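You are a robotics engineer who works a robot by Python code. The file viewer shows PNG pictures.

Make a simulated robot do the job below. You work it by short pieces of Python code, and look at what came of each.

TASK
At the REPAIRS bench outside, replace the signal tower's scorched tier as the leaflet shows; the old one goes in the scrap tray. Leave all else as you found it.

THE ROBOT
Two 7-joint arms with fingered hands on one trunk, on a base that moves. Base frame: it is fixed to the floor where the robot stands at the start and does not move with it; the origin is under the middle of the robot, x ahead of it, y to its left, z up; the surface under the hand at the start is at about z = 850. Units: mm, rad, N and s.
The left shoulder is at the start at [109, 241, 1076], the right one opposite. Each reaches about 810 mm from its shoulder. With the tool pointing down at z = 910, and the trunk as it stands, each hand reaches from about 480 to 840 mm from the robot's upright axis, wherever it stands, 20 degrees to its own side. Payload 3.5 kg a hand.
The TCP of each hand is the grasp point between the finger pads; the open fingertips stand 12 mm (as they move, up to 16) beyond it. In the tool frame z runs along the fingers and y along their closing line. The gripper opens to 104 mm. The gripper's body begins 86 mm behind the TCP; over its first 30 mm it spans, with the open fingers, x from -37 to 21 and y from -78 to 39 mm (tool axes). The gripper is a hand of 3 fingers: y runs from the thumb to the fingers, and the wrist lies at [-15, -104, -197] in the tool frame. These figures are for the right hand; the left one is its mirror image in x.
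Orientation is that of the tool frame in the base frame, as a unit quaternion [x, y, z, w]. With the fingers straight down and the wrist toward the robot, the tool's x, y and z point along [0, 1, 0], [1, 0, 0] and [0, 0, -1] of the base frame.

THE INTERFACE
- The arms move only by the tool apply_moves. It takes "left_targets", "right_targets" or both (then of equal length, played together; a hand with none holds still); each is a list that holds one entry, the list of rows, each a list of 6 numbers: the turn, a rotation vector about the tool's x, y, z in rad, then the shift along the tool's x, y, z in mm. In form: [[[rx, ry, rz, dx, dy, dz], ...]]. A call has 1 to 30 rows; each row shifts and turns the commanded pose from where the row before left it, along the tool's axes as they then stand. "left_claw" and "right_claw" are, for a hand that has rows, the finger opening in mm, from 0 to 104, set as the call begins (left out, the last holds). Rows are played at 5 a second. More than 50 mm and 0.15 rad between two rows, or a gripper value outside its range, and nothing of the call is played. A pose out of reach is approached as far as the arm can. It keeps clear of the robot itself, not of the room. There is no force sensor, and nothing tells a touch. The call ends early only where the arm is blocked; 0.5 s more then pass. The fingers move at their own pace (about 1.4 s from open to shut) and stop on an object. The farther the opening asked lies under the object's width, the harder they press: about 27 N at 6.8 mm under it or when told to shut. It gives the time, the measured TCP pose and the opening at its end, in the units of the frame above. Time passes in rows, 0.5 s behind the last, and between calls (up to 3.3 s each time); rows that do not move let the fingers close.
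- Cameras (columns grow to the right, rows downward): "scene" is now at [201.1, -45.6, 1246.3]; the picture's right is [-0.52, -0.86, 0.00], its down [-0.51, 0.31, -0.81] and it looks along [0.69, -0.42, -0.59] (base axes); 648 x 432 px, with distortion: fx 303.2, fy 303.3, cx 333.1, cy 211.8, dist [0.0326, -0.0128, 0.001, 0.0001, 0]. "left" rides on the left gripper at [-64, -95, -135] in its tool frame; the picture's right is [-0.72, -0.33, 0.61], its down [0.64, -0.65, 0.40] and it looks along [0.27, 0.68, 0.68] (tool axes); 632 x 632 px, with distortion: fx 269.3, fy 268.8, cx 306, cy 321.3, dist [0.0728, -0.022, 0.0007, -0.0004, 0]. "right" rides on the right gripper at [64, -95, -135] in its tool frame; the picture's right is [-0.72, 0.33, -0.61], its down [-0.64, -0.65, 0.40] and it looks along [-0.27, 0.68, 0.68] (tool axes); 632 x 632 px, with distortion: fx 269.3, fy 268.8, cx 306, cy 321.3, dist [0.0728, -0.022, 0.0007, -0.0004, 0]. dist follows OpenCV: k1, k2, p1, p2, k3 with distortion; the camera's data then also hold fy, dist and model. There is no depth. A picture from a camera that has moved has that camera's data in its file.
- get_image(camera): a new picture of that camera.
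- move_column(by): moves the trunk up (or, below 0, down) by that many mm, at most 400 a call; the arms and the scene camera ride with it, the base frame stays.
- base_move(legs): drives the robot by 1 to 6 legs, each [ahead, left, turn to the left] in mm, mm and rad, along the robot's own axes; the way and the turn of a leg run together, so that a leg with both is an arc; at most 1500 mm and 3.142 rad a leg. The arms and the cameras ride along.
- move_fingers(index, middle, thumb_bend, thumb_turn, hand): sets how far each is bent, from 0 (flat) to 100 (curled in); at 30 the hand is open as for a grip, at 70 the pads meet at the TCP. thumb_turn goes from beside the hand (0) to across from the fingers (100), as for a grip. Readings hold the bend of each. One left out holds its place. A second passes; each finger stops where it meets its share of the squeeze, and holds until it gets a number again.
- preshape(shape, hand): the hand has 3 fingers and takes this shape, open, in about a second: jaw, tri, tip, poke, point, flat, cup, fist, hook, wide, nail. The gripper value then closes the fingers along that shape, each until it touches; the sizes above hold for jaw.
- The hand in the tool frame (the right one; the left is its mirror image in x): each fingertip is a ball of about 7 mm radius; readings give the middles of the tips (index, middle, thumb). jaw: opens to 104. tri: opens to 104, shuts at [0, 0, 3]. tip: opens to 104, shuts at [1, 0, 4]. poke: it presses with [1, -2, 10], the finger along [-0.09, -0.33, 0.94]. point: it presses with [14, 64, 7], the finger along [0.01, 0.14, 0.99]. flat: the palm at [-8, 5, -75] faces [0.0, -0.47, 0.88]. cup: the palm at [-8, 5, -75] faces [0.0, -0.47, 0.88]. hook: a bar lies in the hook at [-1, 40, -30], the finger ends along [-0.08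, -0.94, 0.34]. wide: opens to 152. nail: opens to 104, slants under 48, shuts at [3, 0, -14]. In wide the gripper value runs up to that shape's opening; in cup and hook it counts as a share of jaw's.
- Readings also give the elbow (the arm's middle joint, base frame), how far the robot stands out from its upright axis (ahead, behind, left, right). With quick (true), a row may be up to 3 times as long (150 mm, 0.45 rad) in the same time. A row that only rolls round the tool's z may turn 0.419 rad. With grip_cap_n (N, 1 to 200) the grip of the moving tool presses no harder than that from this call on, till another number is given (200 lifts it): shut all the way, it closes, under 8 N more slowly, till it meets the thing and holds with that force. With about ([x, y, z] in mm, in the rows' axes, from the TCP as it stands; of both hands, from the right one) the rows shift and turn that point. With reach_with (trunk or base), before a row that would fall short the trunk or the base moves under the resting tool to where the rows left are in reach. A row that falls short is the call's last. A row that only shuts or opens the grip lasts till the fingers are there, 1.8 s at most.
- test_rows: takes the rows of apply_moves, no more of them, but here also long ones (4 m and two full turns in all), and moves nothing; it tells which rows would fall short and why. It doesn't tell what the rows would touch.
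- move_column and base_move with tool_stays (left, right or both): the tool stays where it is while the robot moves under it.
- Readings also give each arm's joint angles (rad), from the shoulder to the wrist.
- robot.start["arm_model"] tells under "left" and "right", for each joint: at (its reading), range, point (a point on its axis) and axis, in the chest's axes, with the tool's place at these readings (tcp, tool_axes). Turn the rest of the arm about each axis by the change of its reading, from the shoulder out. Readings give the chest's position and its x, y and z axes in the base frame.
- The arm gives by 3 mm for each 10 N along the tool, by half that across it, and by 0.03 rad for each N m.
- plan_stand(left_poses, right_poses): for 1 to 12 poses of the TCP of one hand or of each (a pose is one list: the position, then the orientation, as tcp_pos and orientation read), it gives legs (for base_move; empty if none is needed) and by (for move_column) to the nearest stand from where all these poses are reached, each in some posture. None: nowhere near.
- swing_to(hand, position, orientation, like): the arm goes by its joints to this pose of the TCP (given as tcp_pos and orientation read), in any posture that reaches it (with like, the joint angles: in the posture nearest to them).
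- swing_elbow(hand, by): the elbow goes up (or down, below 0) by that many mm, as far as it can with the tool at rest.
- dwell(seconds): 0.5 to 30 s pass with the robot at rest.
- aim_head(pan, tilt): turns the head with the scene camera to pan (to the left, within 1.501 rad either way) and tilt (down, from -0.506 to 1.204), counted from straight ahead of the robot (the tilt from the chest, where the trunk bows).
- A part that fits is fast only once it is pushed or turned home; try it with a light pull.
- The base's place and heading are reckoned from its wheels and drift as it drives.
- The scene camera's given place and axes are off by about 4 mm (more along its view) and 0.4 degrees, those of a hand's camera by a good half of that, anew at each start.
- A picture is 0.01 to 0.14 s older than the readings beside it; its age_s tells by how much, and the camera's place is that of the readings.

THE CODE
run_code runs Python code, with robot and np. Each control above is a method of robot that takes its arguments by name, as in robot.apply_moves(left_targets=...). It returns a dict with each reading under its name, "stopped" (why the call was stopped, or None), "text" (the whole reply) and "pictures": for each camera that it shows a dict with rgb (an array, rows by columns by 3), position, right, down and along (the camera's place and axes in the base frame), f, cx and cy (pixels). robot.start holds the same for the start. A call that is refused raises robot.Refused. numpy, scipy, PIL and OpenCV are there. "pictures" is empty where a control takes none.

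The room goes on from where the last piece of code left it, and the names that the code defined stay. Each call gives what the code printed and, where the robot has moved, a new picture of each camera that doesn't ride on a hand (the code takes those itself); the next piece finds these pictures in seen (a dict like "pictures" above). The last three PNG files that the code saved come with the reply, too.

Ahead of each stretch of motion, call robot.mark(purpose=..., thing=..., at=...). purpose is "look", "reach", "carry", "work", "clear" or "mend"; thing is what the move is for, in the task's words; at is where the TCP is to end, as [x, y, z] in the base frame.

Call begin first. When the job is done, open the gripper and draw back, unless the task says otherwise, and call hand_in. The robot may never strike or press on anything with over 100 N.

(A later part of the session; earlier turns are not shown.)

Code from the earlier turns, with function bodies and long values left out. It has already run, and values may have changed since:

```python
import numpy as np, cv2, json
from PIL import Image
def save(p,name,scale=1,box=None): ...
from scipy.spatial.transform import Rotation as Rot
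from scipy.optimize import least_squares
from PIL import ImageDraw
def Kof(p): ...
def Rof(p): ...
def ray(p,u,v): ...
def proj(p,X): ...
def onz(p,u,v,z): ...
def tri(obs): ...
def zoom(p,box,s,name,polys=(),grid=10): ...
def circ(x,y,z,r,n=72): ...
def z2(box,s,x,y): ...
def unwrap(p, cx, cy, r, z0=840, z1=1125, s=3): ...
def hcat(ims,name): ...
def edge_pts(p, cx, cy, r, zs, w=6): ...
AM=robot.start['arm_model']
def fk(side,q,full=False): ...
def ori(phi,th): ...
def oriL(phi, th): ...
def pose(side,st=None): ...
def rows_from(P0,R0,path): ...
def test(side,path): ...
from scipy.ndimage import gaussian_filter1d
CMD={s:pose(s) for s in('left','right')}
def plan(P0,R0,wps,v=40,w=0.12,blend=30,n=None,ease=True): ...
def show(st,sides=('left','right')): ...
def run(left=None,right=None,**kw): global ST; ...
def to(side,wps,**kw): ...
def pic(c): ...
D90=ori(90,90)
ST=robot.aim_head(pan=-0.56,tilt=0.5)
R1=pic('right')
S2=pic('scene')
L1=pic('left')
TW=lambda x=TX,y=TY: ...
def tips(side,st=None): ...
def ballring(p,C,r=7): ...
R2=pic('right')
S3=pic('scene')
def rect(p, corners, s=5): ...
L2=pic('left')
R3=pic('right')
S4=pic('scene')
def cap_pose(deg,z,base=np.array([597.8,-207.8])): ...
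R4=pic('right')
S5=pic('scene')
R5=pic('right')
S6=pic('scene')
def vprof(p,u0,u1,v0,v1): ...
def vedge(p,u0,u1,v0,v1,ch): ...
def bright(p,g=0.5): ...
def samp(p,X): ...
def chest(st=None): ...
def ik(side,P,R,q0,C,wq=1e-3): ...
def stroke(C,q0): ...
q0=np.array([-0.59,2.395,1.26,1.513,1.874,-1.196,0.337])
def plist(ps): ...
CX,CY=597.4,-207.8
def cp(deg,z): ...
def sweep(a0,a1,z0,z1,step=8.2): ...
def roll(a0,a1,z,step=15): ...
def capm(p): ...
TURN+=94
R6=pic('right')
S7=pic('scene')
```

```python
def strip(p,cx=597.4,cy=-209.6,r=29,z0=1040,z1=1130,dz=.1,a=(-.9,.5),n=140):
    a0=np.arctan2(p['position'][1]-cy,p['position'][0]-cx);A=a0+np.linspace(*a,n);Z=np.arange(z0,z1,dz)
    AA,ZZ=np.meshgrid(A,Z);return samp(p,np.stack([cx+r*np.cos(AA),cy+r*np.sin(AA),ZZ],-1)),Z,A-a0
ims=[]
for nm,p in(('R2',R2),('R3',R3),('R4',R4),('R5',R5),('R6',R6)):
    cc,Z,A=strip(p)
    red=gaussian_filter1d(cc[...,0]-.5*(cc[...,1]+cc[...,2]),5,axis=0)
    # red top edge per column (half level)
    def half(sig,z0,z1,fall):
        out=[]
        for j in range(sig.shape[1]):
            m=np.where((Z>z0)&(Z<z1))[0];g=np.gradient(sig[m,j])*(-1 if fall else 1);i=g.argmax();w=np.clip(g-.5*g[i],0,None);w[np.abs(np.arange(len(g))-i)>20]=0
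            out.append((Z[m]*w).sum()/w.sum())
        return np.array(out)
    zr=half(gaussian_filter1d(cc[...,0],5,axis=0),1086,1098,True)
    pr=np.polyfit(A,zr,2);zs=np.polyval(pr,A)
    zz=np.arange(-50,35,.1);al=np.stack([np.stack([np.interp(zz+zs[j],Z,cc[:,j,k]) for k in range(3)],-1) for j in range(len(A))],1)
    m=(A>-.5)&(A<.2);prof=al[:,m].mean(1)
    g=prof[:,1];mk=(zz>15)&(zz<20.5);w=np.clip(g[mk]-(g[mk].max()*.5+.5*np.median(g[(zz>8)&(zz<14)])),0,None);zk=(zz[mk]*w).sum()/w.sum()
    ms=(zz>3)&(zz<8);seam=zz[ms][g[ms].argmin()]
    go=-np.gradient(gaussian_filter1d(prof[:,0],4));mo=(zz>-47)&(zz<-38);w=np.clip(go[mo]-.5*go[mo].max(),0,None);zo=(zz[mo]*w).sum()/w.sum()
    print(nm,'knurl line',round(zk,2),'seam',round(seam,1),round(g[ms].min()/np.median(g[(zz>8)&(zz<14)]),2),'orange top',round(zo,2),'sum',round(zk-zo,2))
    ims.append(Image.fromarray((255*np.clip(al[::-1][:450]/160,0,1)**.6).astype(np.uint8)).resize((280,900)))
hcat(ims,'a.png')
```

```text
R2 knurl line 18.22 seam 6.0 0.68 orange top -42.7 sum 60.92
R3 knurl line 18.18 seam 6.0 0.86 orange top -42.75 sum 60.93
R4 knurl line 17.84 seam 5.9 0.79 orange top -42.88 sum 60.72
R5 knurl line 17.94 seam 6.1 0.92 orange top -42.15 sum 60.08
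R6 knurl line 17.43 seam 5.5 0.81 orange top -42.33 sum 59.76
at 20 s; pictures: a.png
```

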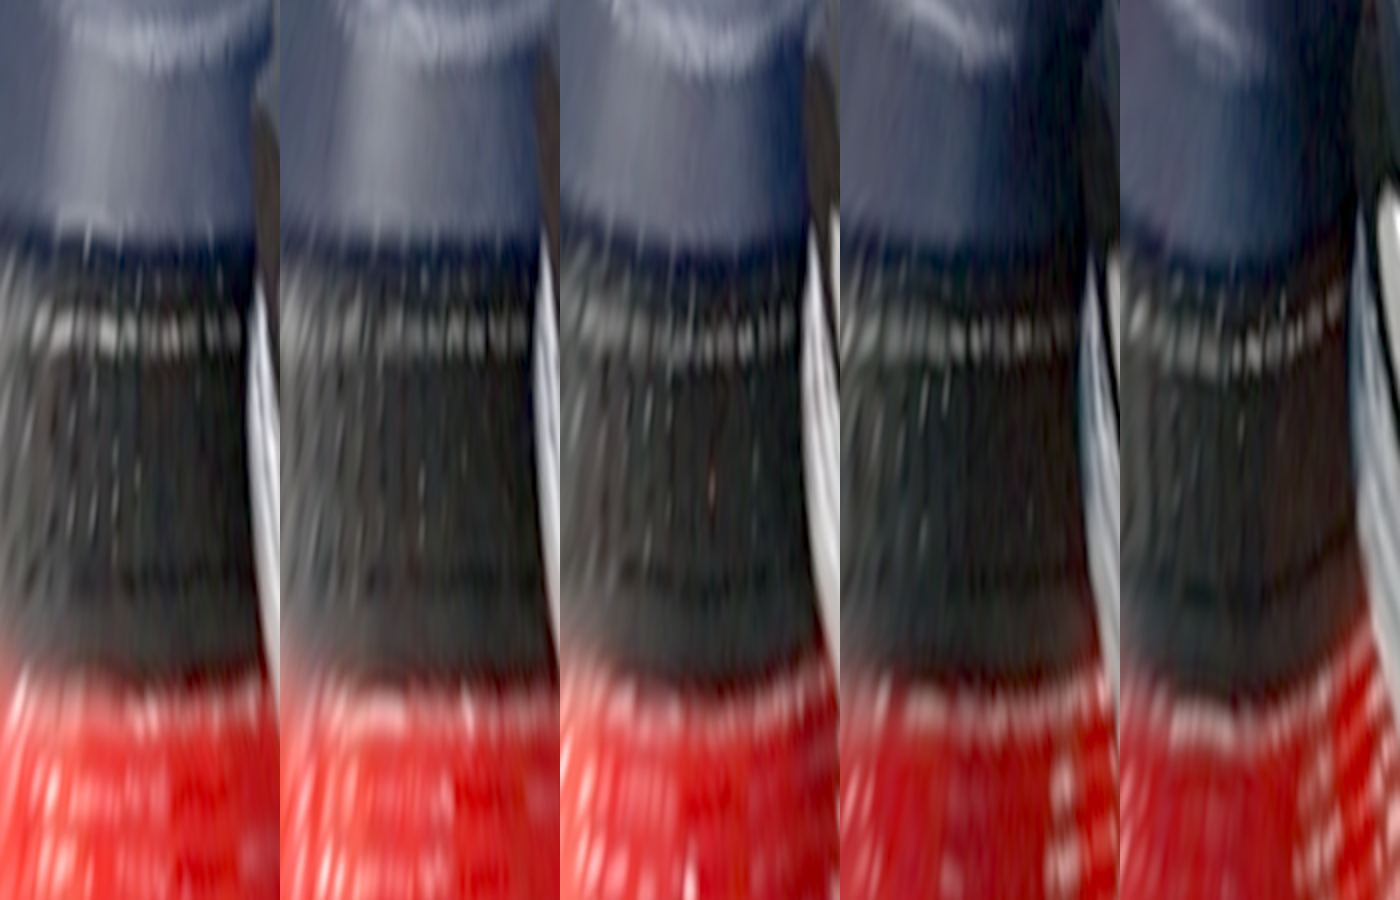

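```python
def capfit(p,show_=False):
    # fit axis so that the knurl highlight line is level, then read the profile
    best=None
    def peak(g,Z,z0,z1):
        m=np.where((Z>z0)&(Z<z1))[0];i=g[m].argmax();w=np.clip(g[m]-(g[m].max()+np.median(g[m]))/2,0,None);w[np.abs(np.arange(len(m))-i)>20]=0;return (Z[m]*w).sum()/max(w.sum(),1e-9)
    cc,Z,A=strip(p,a=(-.75,.25),n=100)
    gr=-np.gradient(gaussian_filter1d(cc[...,0],5,axis=0),axis=0)
    zr=np.array([peak(gr[:,j],Z,1086,1098) for j in range(len(A))]);pr=np.polyfit(A,zr,1);zs=np.polyval(pr,A)
    zz=np.arange(-50,35,.1);al=np.stack([np.stack([np.interp(zz+zs[j],Z,cc[:,j,k]) for k in range(3)],-1) for j in range(len(A))],1)
    prof=al[:,25:].mean(1);g=prof[:,1]
    zk=peak(g,zz,15,20.5);zh=peak(g,zz,-4,2);zo=peak(-np.gradient(gaussian_filter1d(prof[:,0],4)),zz,-47,-38);zb=peak(np.gradient(gaussian_filter1d(prof[:,0],4)),zz,-39,-30)
    print(np.round([zk,zh,zb,zo],2),'knurl-hl',round(zk-zh,2),'norm',round(zk/-zo*42.6,2))
    return Image.fromarray((255*np.clip(al[::-1][:450]/160,0,1)**.6).astype(np.uint8)).resize((220,900))
R6b=pic('right')
hcat([capfit(p) for p in(R2,R3,R4,R5,R6,R6b)],'a.png')
```

```text
[ 18.36  -0.8  -32.9  -42.6 ] knurl-hl 19.16 norm 18.35
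[ 18.23  -0.89 -33.2  -42.73] knurl-hl 19.12 norm 18.17
[ 18.12  -0.88 -33.02 -42.65] knurl-hl 18.99 norm 18.09
[ 18.18  -0.58 -32.59 -41.87] knurl-hl 18.76 norm 18.5
[ 18.02  -0.82 -32.7  -41.93] knurl-hl 18.84 norm 18.31
[ 18.14  -0.7  -32.57 -41.78] knurl-hl 18.84 norm 18.5
at 20 s; pictures: a.png
```

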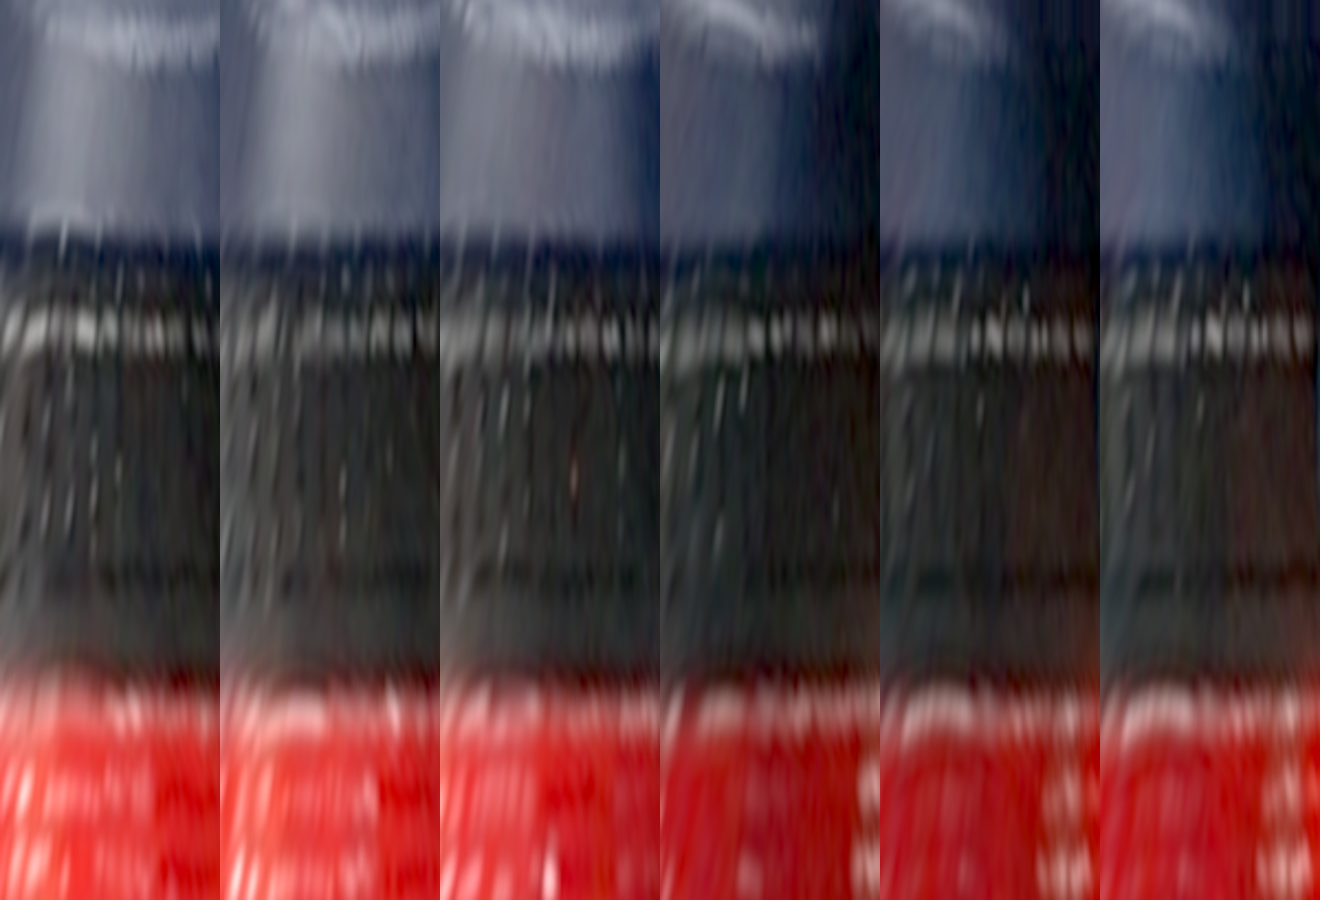

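```python
robot.mark(purpose="work",thing="signal tower's cap",at=[CX,CY,1122])
run(right=[cp(74,1110),cp(74,1108)],right_claw=68)
run(right=sweep(74,0,1108,1105,8.2))
run(right=[cp(0,1105)],right_claw=0)
Rg=pic('right');Sg=pic('scene');STg=ST
run(right=[cp(0,z) for z in(1108,1111,1114,1116.5,1119,1121)])
R7=pic('right');S8=pic('scene');print(capm(Sg),capm(S8))
hcat([zoom(bright(R7),(220,280,390,480),5,None),zoom(bright(S8),(240,120,320,220),8,None)],'a.png')
```

```text
right tcp [ 598.5 -208.5 1109. ] err [ 1.1 -0.7  1. ] rot err [ 0.08 -0.24  0.02] w 55.5 tips [[7.6, 34.9, 4.2], [-10.7, 34.6, 4.4], [3.1, -36.5, 2.8]] q [-0.874, 2.506, 1.581, 1.044, 2.218, -1.524, -0.756] elbow [341.7, -397.0, 1188.0]
t 20.8 stopped None chest [89.3, -0.2, 1081.5]
right tcp [ 597.  -207.3 1104.6] err [-0.4  0.5 -0.4] rot err [ 0.08  0.08 -0.08] w 71.8 tips [[6.9, 41.5, 3.6], [-11.2, 41.4, 4.5], [-0.7, -42.2, 3.5]] q [-0.557, 2.45, 1.239, 1.593, 1.658, -1.312, 0.88] elbow [295.3, -412.7, 1241.6]
t 23.2 stopped None chest [89.9, 0.3, 1080.5]
right tcp [ 598.5 -207.1 1105.3] err [1.1 0.7 0.3] rot err [-0.    0.16  0.08] w 48.4 tips [[5.5, 30.4, 3.5], [-11.5, 28.9, 4.4], [0.0, -33.4, 2.7]] q [-0.559, 2.45, 1.239, 1.593, 1.658, -1.312, 0.874] elbow [295.3, -412.7, 1241.6]
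t 24.9 stopped None chest [90.3, 0.3, 1080.5]
right tcp [ 599.1 -208.7 1108.1] err [  1.7  -0.9 -12.9] rot err [-0.08  0.41  0.16] w 41.0 tips [[5.7, 28.2, 4.1], [-11.5, 27.6, 4.2], [-0.1, -34.0, 3.3]] q [-0.548, 2.457, 1.239, 1.58, 1.672, -1.321, 0.864] elbow [296.9, -408.3, 1241.7]
t 26.3 stopped None chest [91.3, 0.0, 1079.2]
[148.58 184.67 205.55 274.86  36.08  56.96] [153.21 184.59 205.45 274.76  31.38  52.24]
at 26 s; pictures: scene, a.png
```

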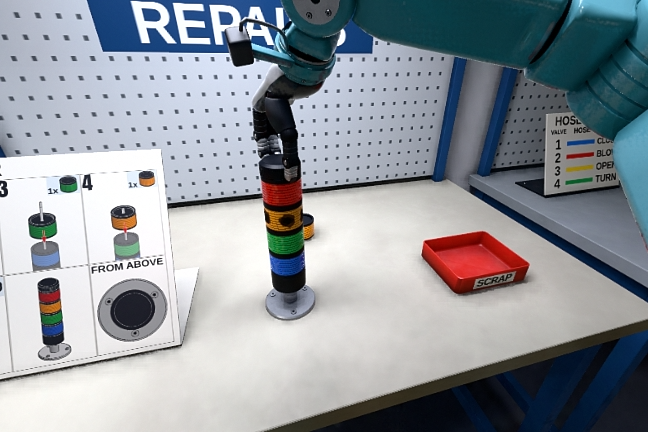

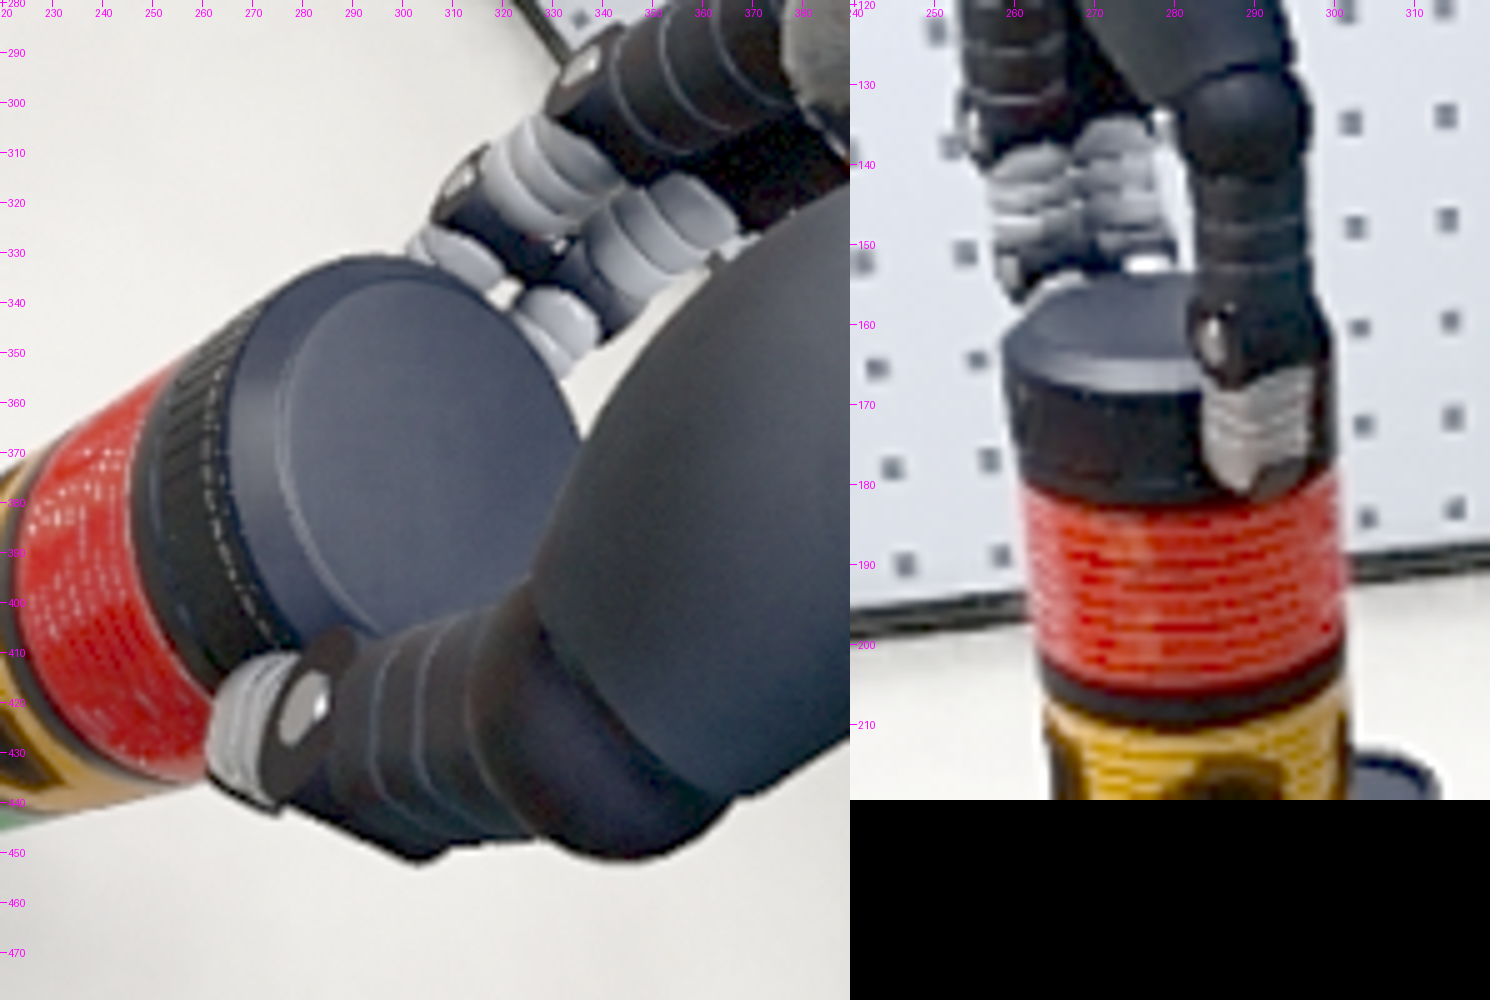

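```python
R7b=pic('right');S8b=pic('scene')
hcat([capfit(p) for p in(R2,R3,R6,Rg,R7,R7b)],'a.png')
hcat([zoom(bright(p),(255,148,305,192),9,None) for p in(S4,Sg,S8b)],'b.png')
```

```text
[ 18.36  -0.8  -32.9  -42.6 ] knurl-hl 19.16 norm 18.35
[ 18.23  -0.89 -33.2  -42.73] knurl-hl 19.12 norm 18.17
[ 18.02  -0.82 -32.7  -41.93] knurl-hl 18.84 norm 18.31
[ 19.52  -0.89 -33.34 -42.53] knurl-hl 20.41 norm 19.56
[ 19.26  -0.83 -33.44 -42.33] knurl-hl 20.09 norm 19.38
[ 19.26  -0.83 -33.46 -42.33] knurl-hl 20.08 norm 19.38
at 26 s; pictures: a.png, b.png
```

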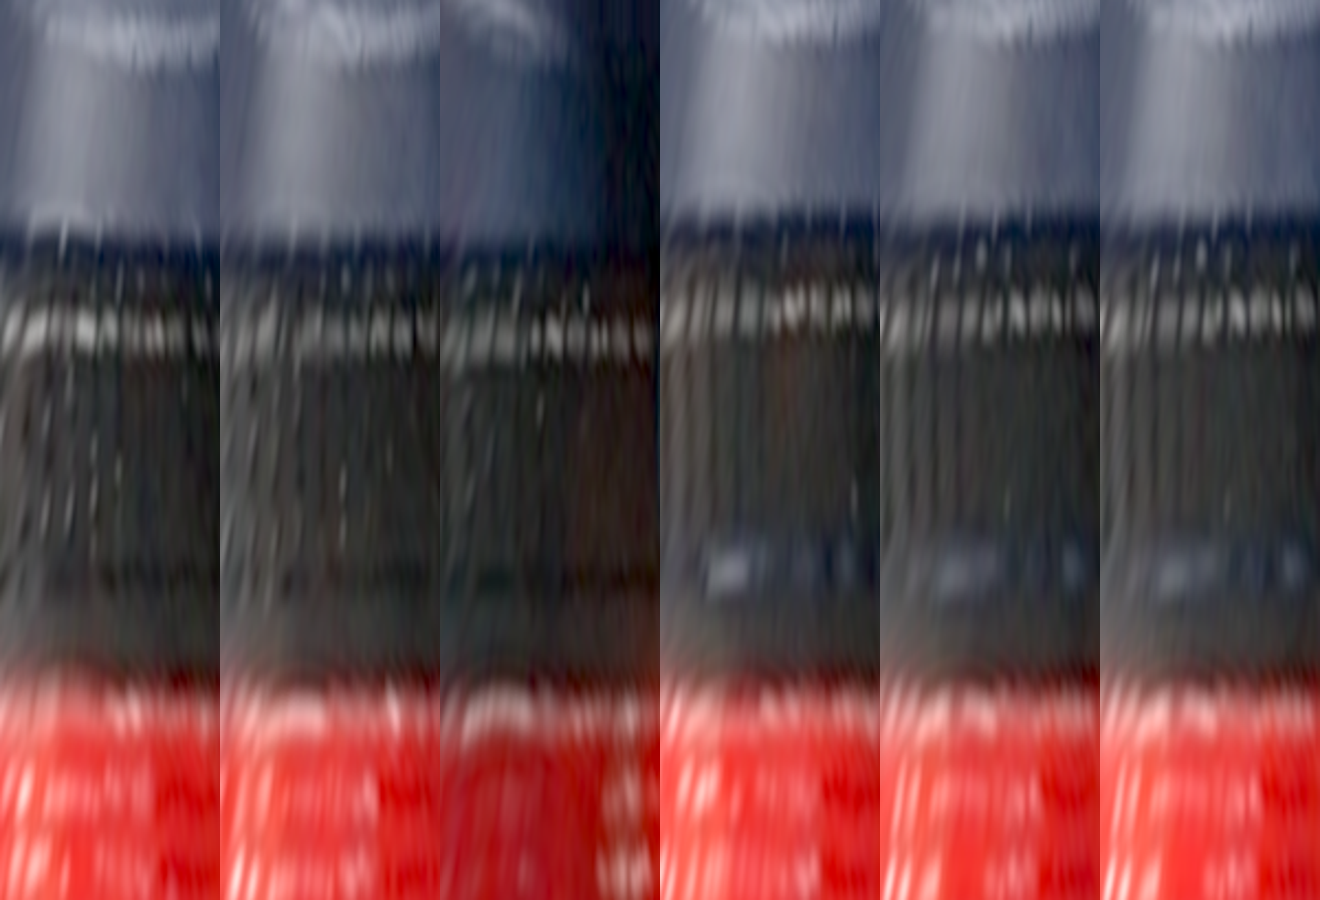

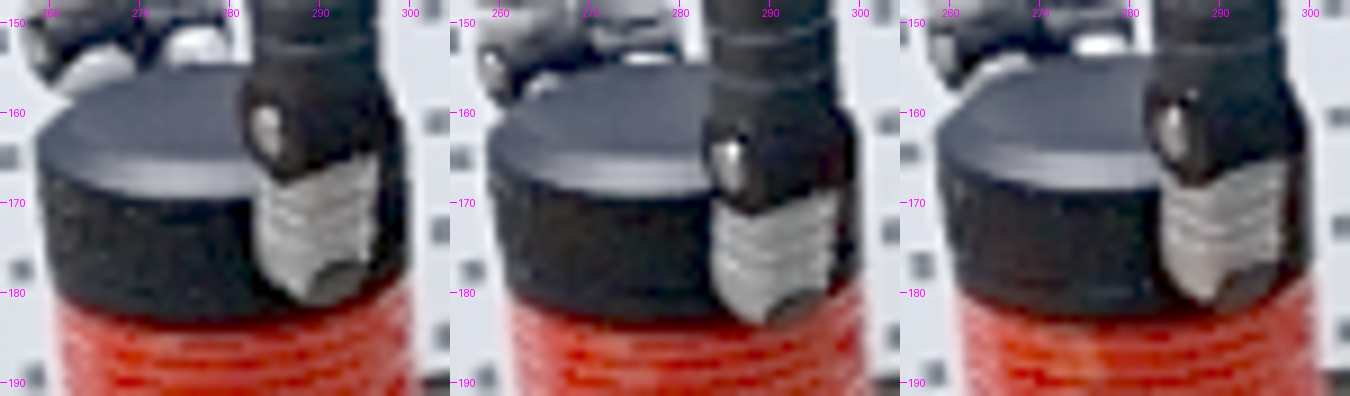

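```python
def reg(p,ref,box=(255,186,310,300)):
    a=cv2.cvtColor(ref['rgb'],cv2.COLOR_RGB2GRAY).astype(np.float32);b=cv2.cvtColor(p['rgb'],cv2.COLOR_RGB2GRAY).astype(np.float32)
    m=np.zeros(a.shape,np.uint8);m[box[1]:box[3],box[0]:box[2]]=1
    W=np.eye(2,3,dtype=np.float32);_,W=cv2.findTransformECC(a,b,W,cv2.MOTION_TRANSLATION,(3,100,1e-6),m,3);return W[:,2]
ims=[]
for nm,p in(('S2',S2),('S3',S3),('S4',S4),('S5',S5),('S6',S6),('S7',S7),('Sg',Sg),('S8',S8b)):
    t=reg(p,S2);s=9
    M=np.float32([[1/s,0,252+t[0]],[0,1/s,148+t[1]]])
    im=cv2.warpAffine(bright(p)['rgb'],M,(52*s,42*s),flags=cv2.INTER_CUBIC|cv2.WARP_INVERSE_MAP)
    im=Image.fromarray(im);d=ImageDraw.Draw(im);d.text((3,3),nm,fill=(255,0,0))
    for v in(154.5,169.5,183.5): d.line([(0,(v-148)*s),(52*s,(v-148)*s)],fill=(0,255,255))
    ims.append(im);print(nm,t.round(2))
def grid(ims,nc,name):
    w,h=ims[0].size;o=Image.new('RGB',(w*nc,h*(-(-len(ims)//nc))))
    for i,m in enumerate(ims):o.paste(m,(w*(i%nc),h*(i//nc)))
    o.save(name)
grid(ims,3,'a.png')
L3=pic('left')
hcat([zoom(bright(p),(575,200,632,300),8,None) for p in(L1,L2,L3)],'b.png')
```

```text
S2 [-0. -0.]
S3 [-0.18  0.06]
S4 [-0.07 -0.14]
S5 [-0.19  0.18]
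S6 [-0.12  0.15]
S7 [-0.02  0.34]
Sg [ 0.15 -0.22]
S8 [ 0.14 -0.5 ]
at 26 s; pictures: a.png, b.png
```

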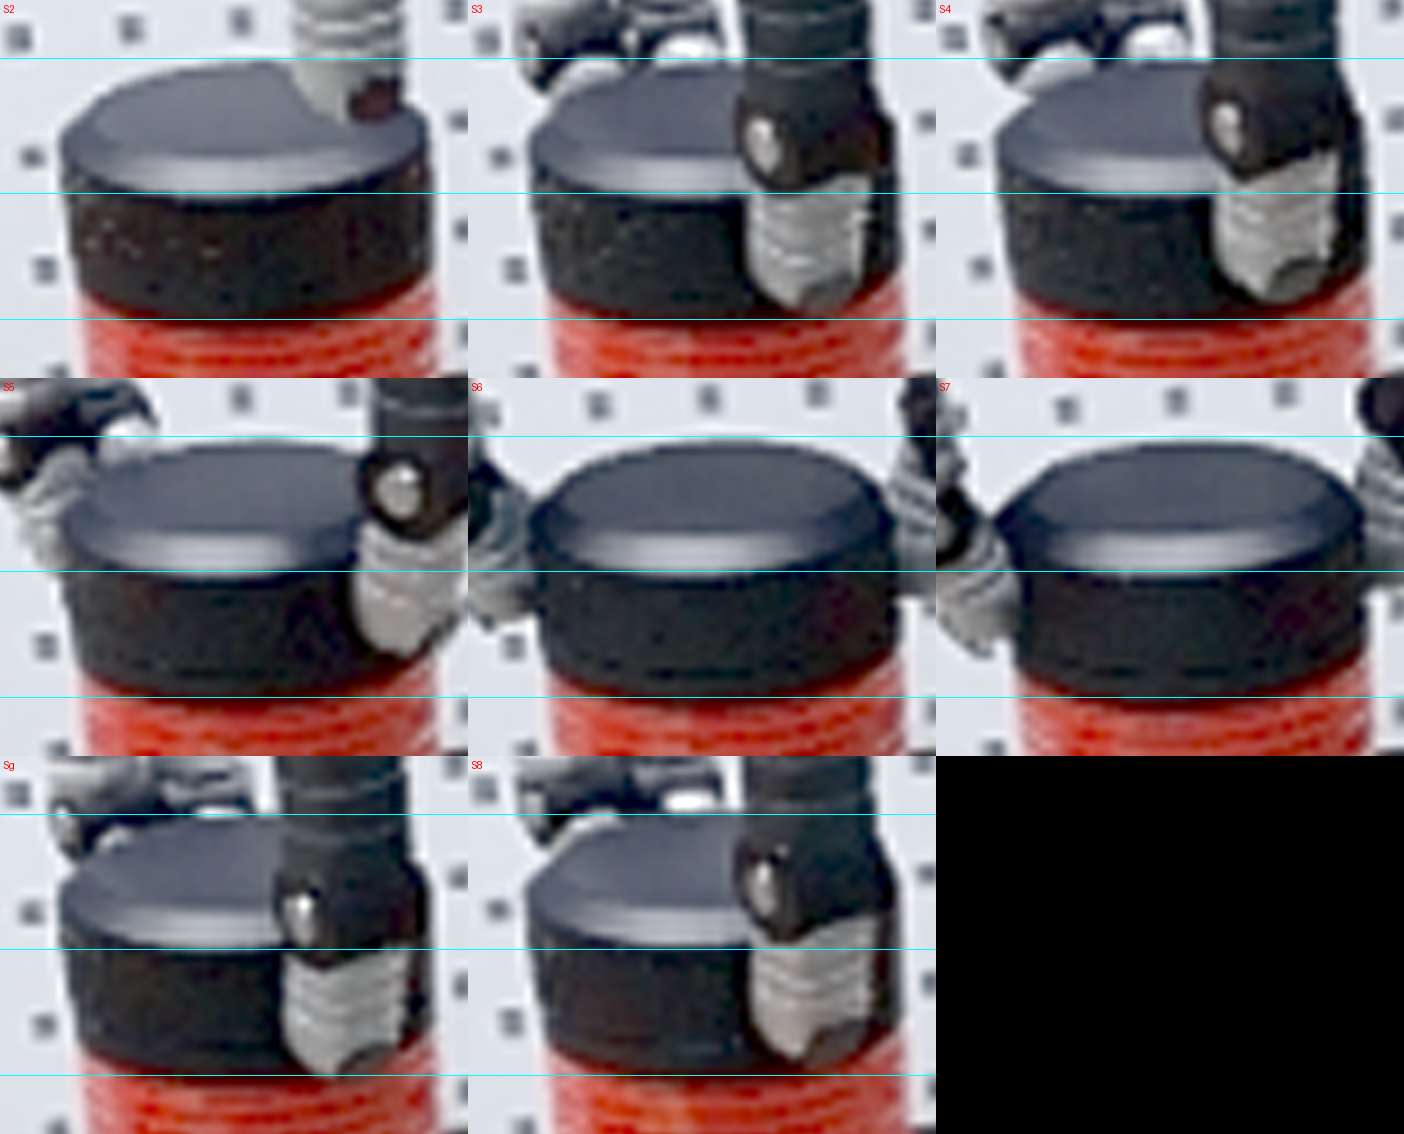

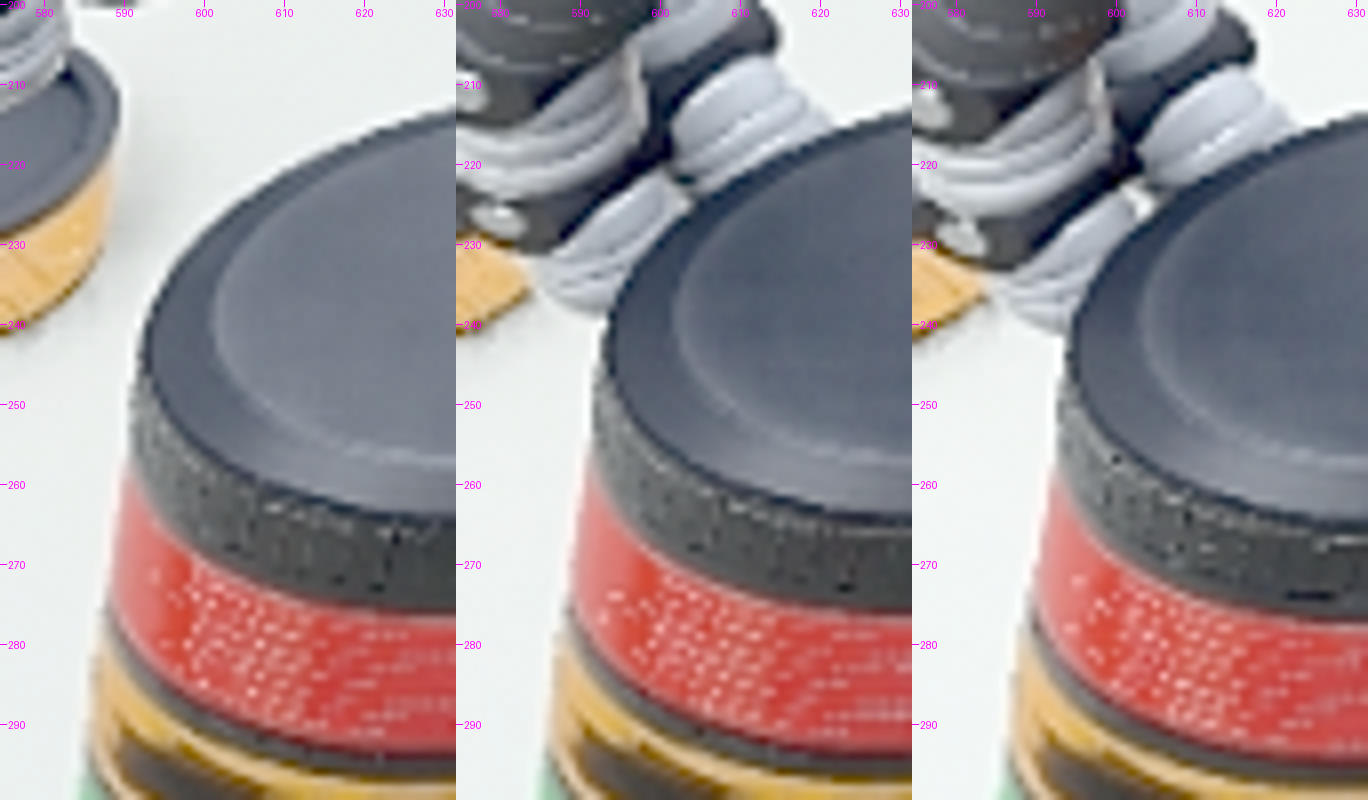

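```python
robot.mark(purpose="work",thing="signal tower's cap",at=[CX,CY,1111])
run(right=[cp(0,1116),cp(0,1112),cp(0,1110.5)]+roll(0,74,1110.5,12));TURN+=74
R8=pic('right');S9=pic('scene');L4=pic('left')
def regview(lst,name):
    ims=[]
    for nm,p in lst:
        t=reg(p,S2);s=9
        M=np.float32([[1/s,0,252+t[0]],[0,1/s,146+t[1]]])
        im=Image.fromarray(cv2.warpAffine(bright(p)['rgb'],M,(52*s,44*s),flags=cv2.INTER_CUBIC|cv2.WARP_INVERSE_MAP));d=ImageDraw.Draw(im);d.text((3,3),nm,fill=(255,0,0))
        for v in(154.5,169.5,183.5): d.line([(0,(v-146)*s),(52*s,(v-146)*s)],fill=(0,255,255))
        ims.append(im)
    grid(ims,3,name)
regview([('S7',S7),('S8',S8b),('S9',S9)],'a.png')
hcat([capfit(p) for p in(R2,R6,R7,R8)],'b.png')
```

```text
right tcp [ 599.4 -206.9 1107.8] err [ 2.   0.9 -2.7] rot err [ 0.1  -0.13  0.26] w 40.5 tips [[7.2, 29.7, 4.7], [-11.5, 27.6, 4.2], [1.9, -34.8, 3.0]] q [-0.876, 2.51, 1.583, 1.04, 2.22, -1.525, -0.759] elbow [343.7, -398.8, 1188.1]
t 28.7 stopped None chest [89.9, -0.0, 1081.9]
[ 18.36  -0.8  -32.9  -42.6 ] knurl-hl 19.16 norm 18.35
[ 18.02  -0.82 -32.7  -41.93] knurl-hl 18.84 norm 18.31
[ 19.26  -0.83 -33.44 -42.33] knurl-hl 20.09 norm 19.38
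[ 19.05  -0.72 -32.5  -41.06] knurl-hl 19.77 norm 19.77
at 29 s; pictures: scene, a.png, b.png
```

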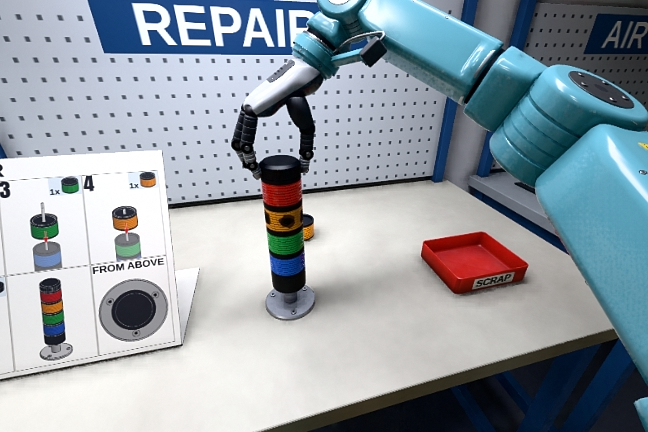

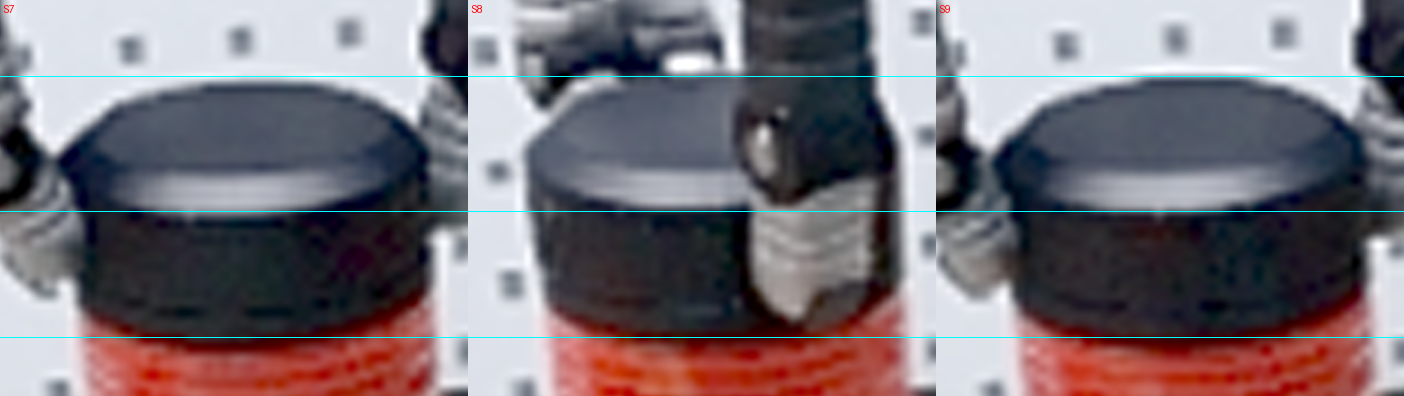

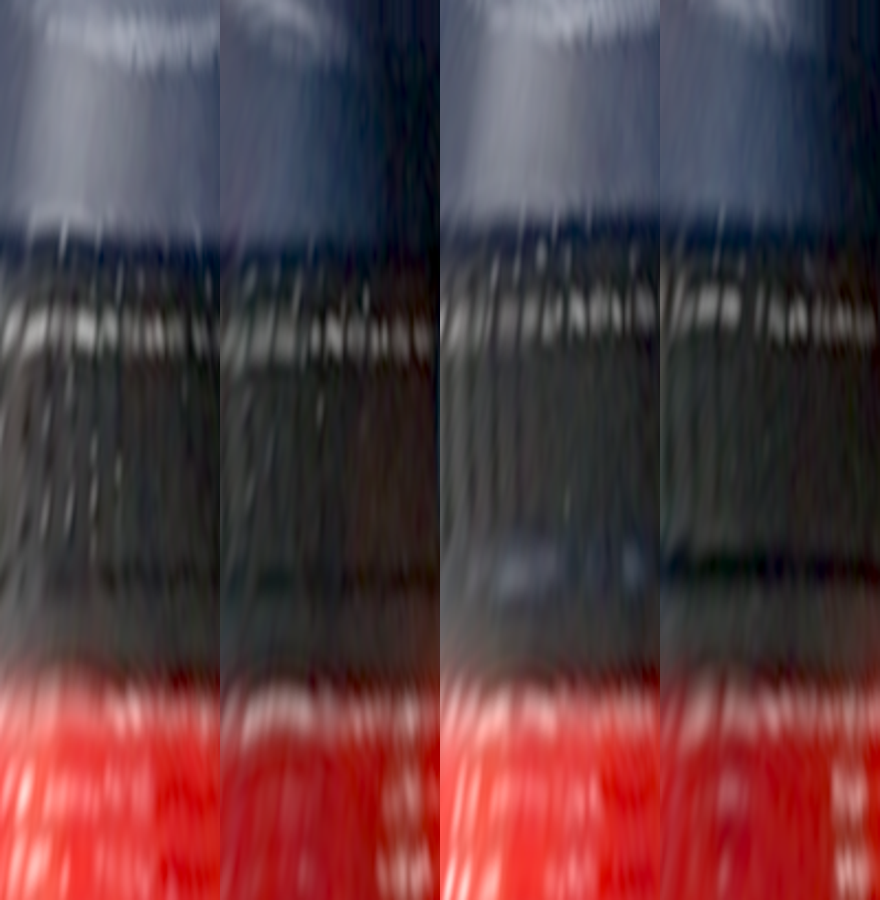

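```python
def rq(**kw):
    import io,contextlib
    b=io.StringIO()
    with contextlib.redirect_stdout(b): st=run(**kw)
    if st['stopped'] or 'short' in st['text']: print(b.getvalue())
    return st
def lag(side='right'):
    P,R=pose(side);c=CMD[side];return (P-c[0]).round(1),np.degrees(Rot.from_matrix(R@c[1].T).as_rotvec()).round(2),ST[side+'_width']
def stroke_off(zg,pull=4,a1=74,a0=-20):
    global TURN
    z=CMD['right'][0][2]
    rq(right=[CMD['right']],right_claw=66)
    rq(right=[cp(a1-5,zg)]+roll(a1-5,a0,zg,19))
    o=lag()
    rq(right=[cp(a0,zg)],right_claw=0);g=lag();pg=pic('right')
    rq(right=[cp(a0+4,zg+pull)]+roll(a0+4,a1,zg+pull,15));TURN+=a1-a0
    print(TURN,'open',o,'grip',g,'end',lag())
    return pg,pic('right'),pic('scene')
robot.mark(purpose="work",thing="signal tower's cap",at=[CX,CY,1112])
HIST=[]
for i in range(2):
    HIST.append(stroke_off(1107.5+.3*i))
    if lag()[0][2]>-1.2: break
regview([('S9',S9)]+[(str(i),h[2]) for i,h in enumerate(HIST)],'a.png')
hcat([capfit(p) for p in [R8]+[q for h in HIST for q in h[:2]]],'b.png')
```

```text
326 open (array([0.1, 0.1, 0.5]), array([ 0.32, -0.06, -0.04]), 68.0) grip (array([-0.2,  0.1,  0.1]), array([ 0.07, -0.09,  0.05]), 43.8) end (array([ 0.1,  0.6, -3. ]), array([ 0.21, -0.15,  0.13]), 42.2)
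420 open (array([0.1, 1.6, 0.8]), array([-0.06, -0.32, -0.36]), 69.3) grip (array([ 1.5, -0.6, -0.5]), array([-0.12, -0.23,  0.05]), 48.4) end (array([ 0.7,  0.4, -2.7]), array([ 0.11, -0.02,  0.26]), 41.8)
[ 19.05  -0.72 -32.5  -41.06] knurl-hl 19.77 norm 19.77
[ 19.47  -0.85 -33.46 -42.65] knurl-hl 20.32 norm 19.45
[ 19.09  -0.89 -32.62 -41.31] knurl-hl 19.98 norm 19.69
[ 19.82  -0.88 -33.81 -43.21] knurl-hl 20.7 norm 19.54
[ 20.18   1.04 -30.66 -38.63] knurl-hl 19.14 norm 22.25
at 42 s; pictures: scene, a.png, b.png
```

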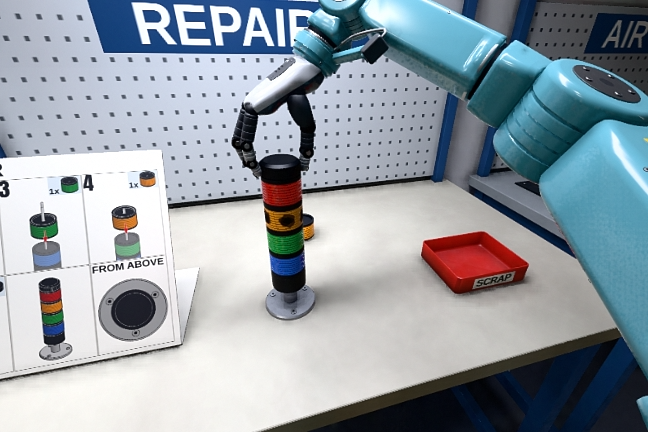

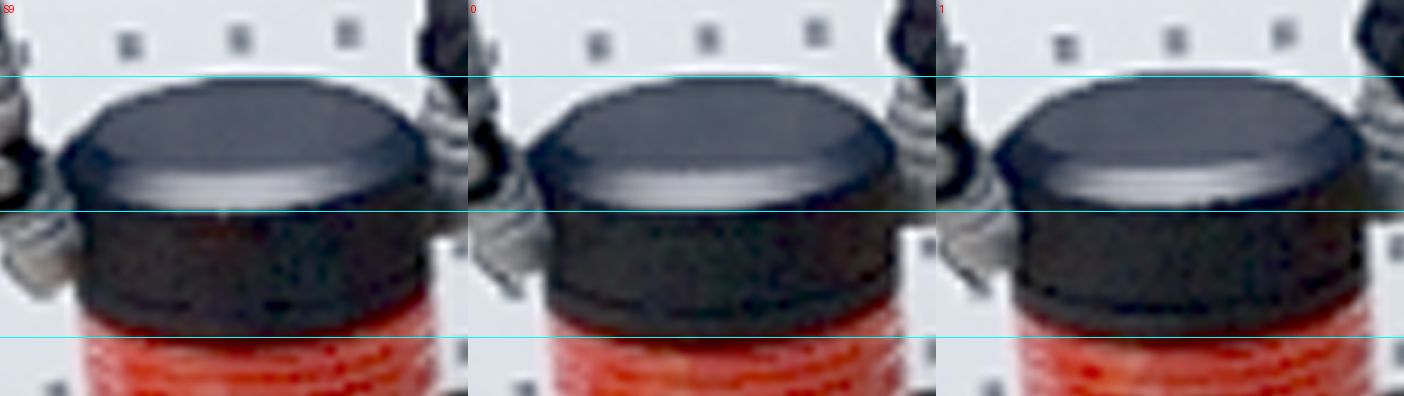

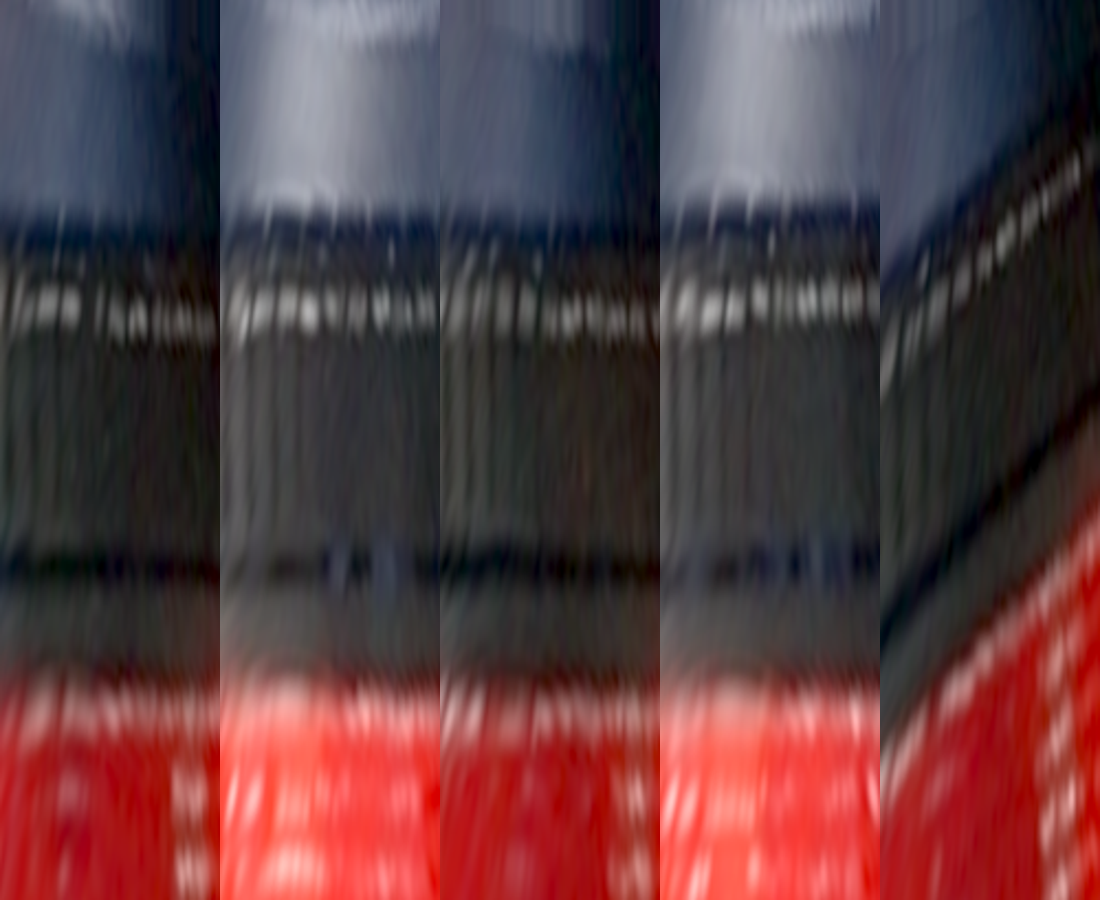

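```python
robot.mark(purpose="work",thing="signal tower's cap",at=[CX,CY,1113])
for i in range(3):
    HIST.append(stroke_off(1108.2+.3*i,pull=4.5))
    if lag()[0][2]>-1.4: break
regview([('S9',S9)]+[(str(i),h[2]) for i,h in enumerate(HIST)],'a.png')
```

```text
514 open (array([0.5, 0.3, 0.1]), array([ 0.07, -0.09, -0.2 ]), 66.1) grip (array([ 0.3, -0.6,  0.9]), array([ 0.07, -0.09,  0.05]), 49.4) end (array([ 0.4,  2.5, -3. ]), array([ 0.1 , -0.13,  0.02]), 41.6)
608 open (array([0.3, 0.6, 0.1]), array([ 0.09,  0.07, -0.36]), 67.4) grip (array([-0.2,  0.6,  0.3]), array([-0.03, -0.16, -0.11]), 46.0) end (array([-0.2,  1.5, -3.1]), array([-0.  , -0.  ,  0.13]), 43.1)
702 open (array([0.7, 0.6, 0.9]), array([-0.12, -0.23, -0.36]), 68.9) grip (array([1. , 1.1, 0.6]), array([-0.28, -0.2 ,  0.05]), 45.5) end (array([-1.8,  0.1, -2.6]), array([-0.05,  0.47,  0.02]), 43.8)
at 63 s; pictures: scene, a.png
```

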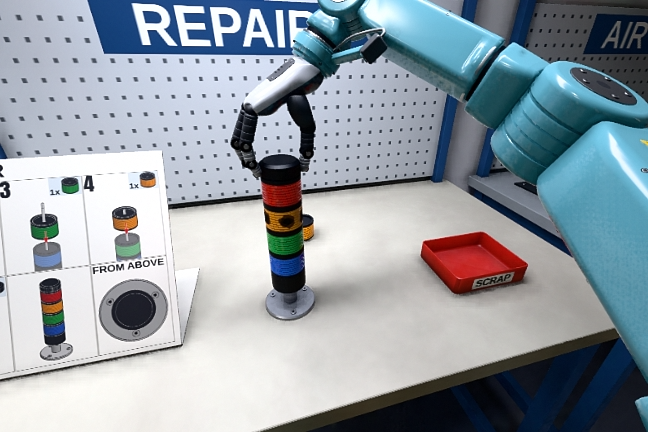

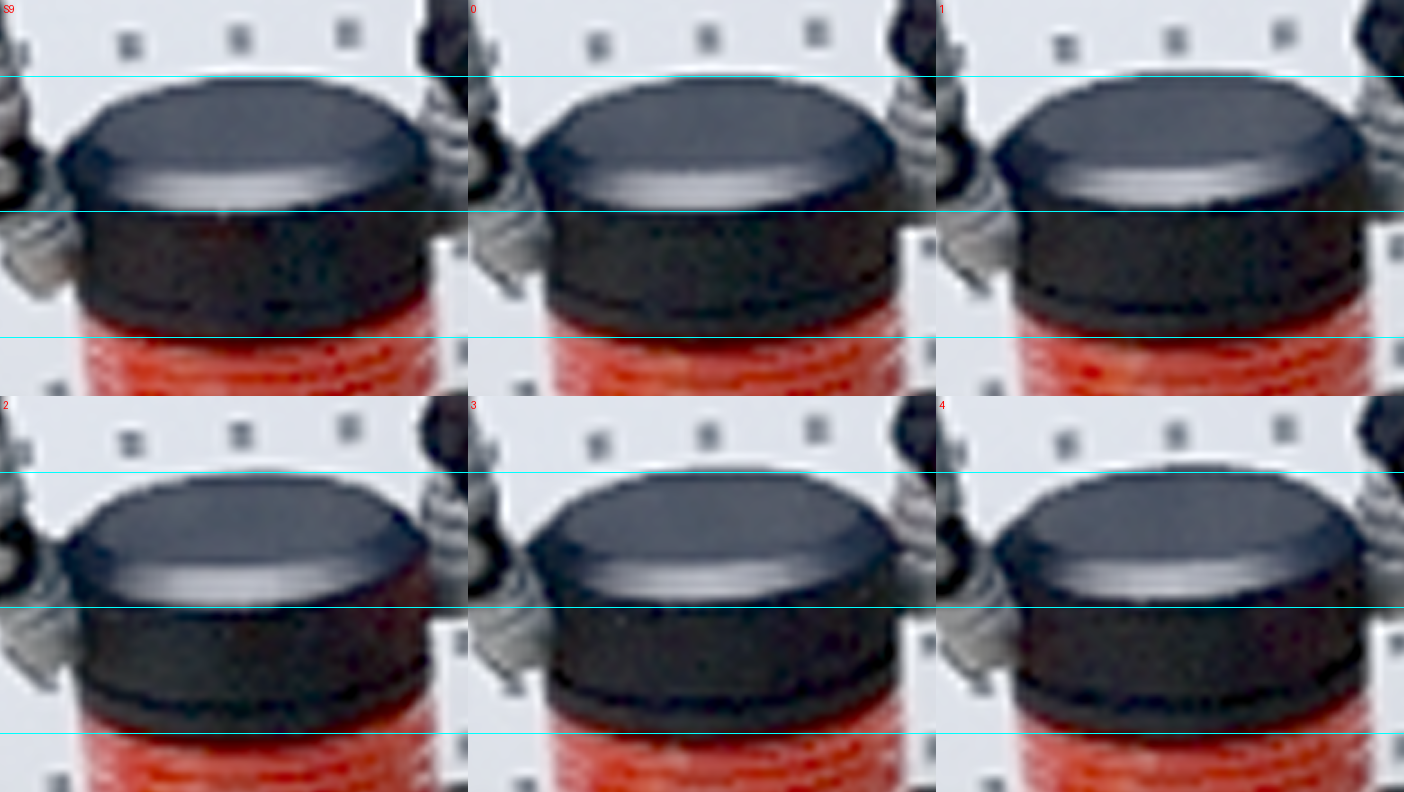

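```python
robot.mark(purpose="work",thing="signal tower's cap",at=[CX,CY,1114])
for i in range(3):
    HIST.append(stroke_off(1109+.26*i,pull=4.5))
    if lag()[0][2]>-1.4: break
regview([(str(i),h[2]) for i,h in enumerate(HIST)][-6:],'a.png')
```

```text
796 open (array([-0.3, -0.1,  0.2]), array([ 0.09,  0.07, -0.36]), 66.6) grip (array([0.4, 0.2, 0.3]), array([ 0.07, -0.09, -0.11]), 45.1) end (array([-0.7,  1. , -3.6]), array([-0.11,  0.02,  0.13]), 43.3)
890 open (array([1.1, 0.6, 0.8]), array([-0.22, -0.29, -0.2 ]), 69.2) grip (array([1.3, 1. , 0.6]), array([-0.28, -0.2 ,  0.05]), 49.3) end (array([-0.1,  0.8, -3.1]), array([ 0.32, -0.16,  0.37]), 42.8)
984 open (array([-0.7,  0.8,  0.2]), array([ 0.03,  0.16, -0.36]), 67.8) grip (array([-0.6,  1.3, -0.3]), array([0.09, 0.07, 0.05]), 45.2) end (array([-0.4,  0. , -2.8]), array([-0.15, -0.21,  0.13]), 43.7)
at 83 s; pictures: scene, a.png
```

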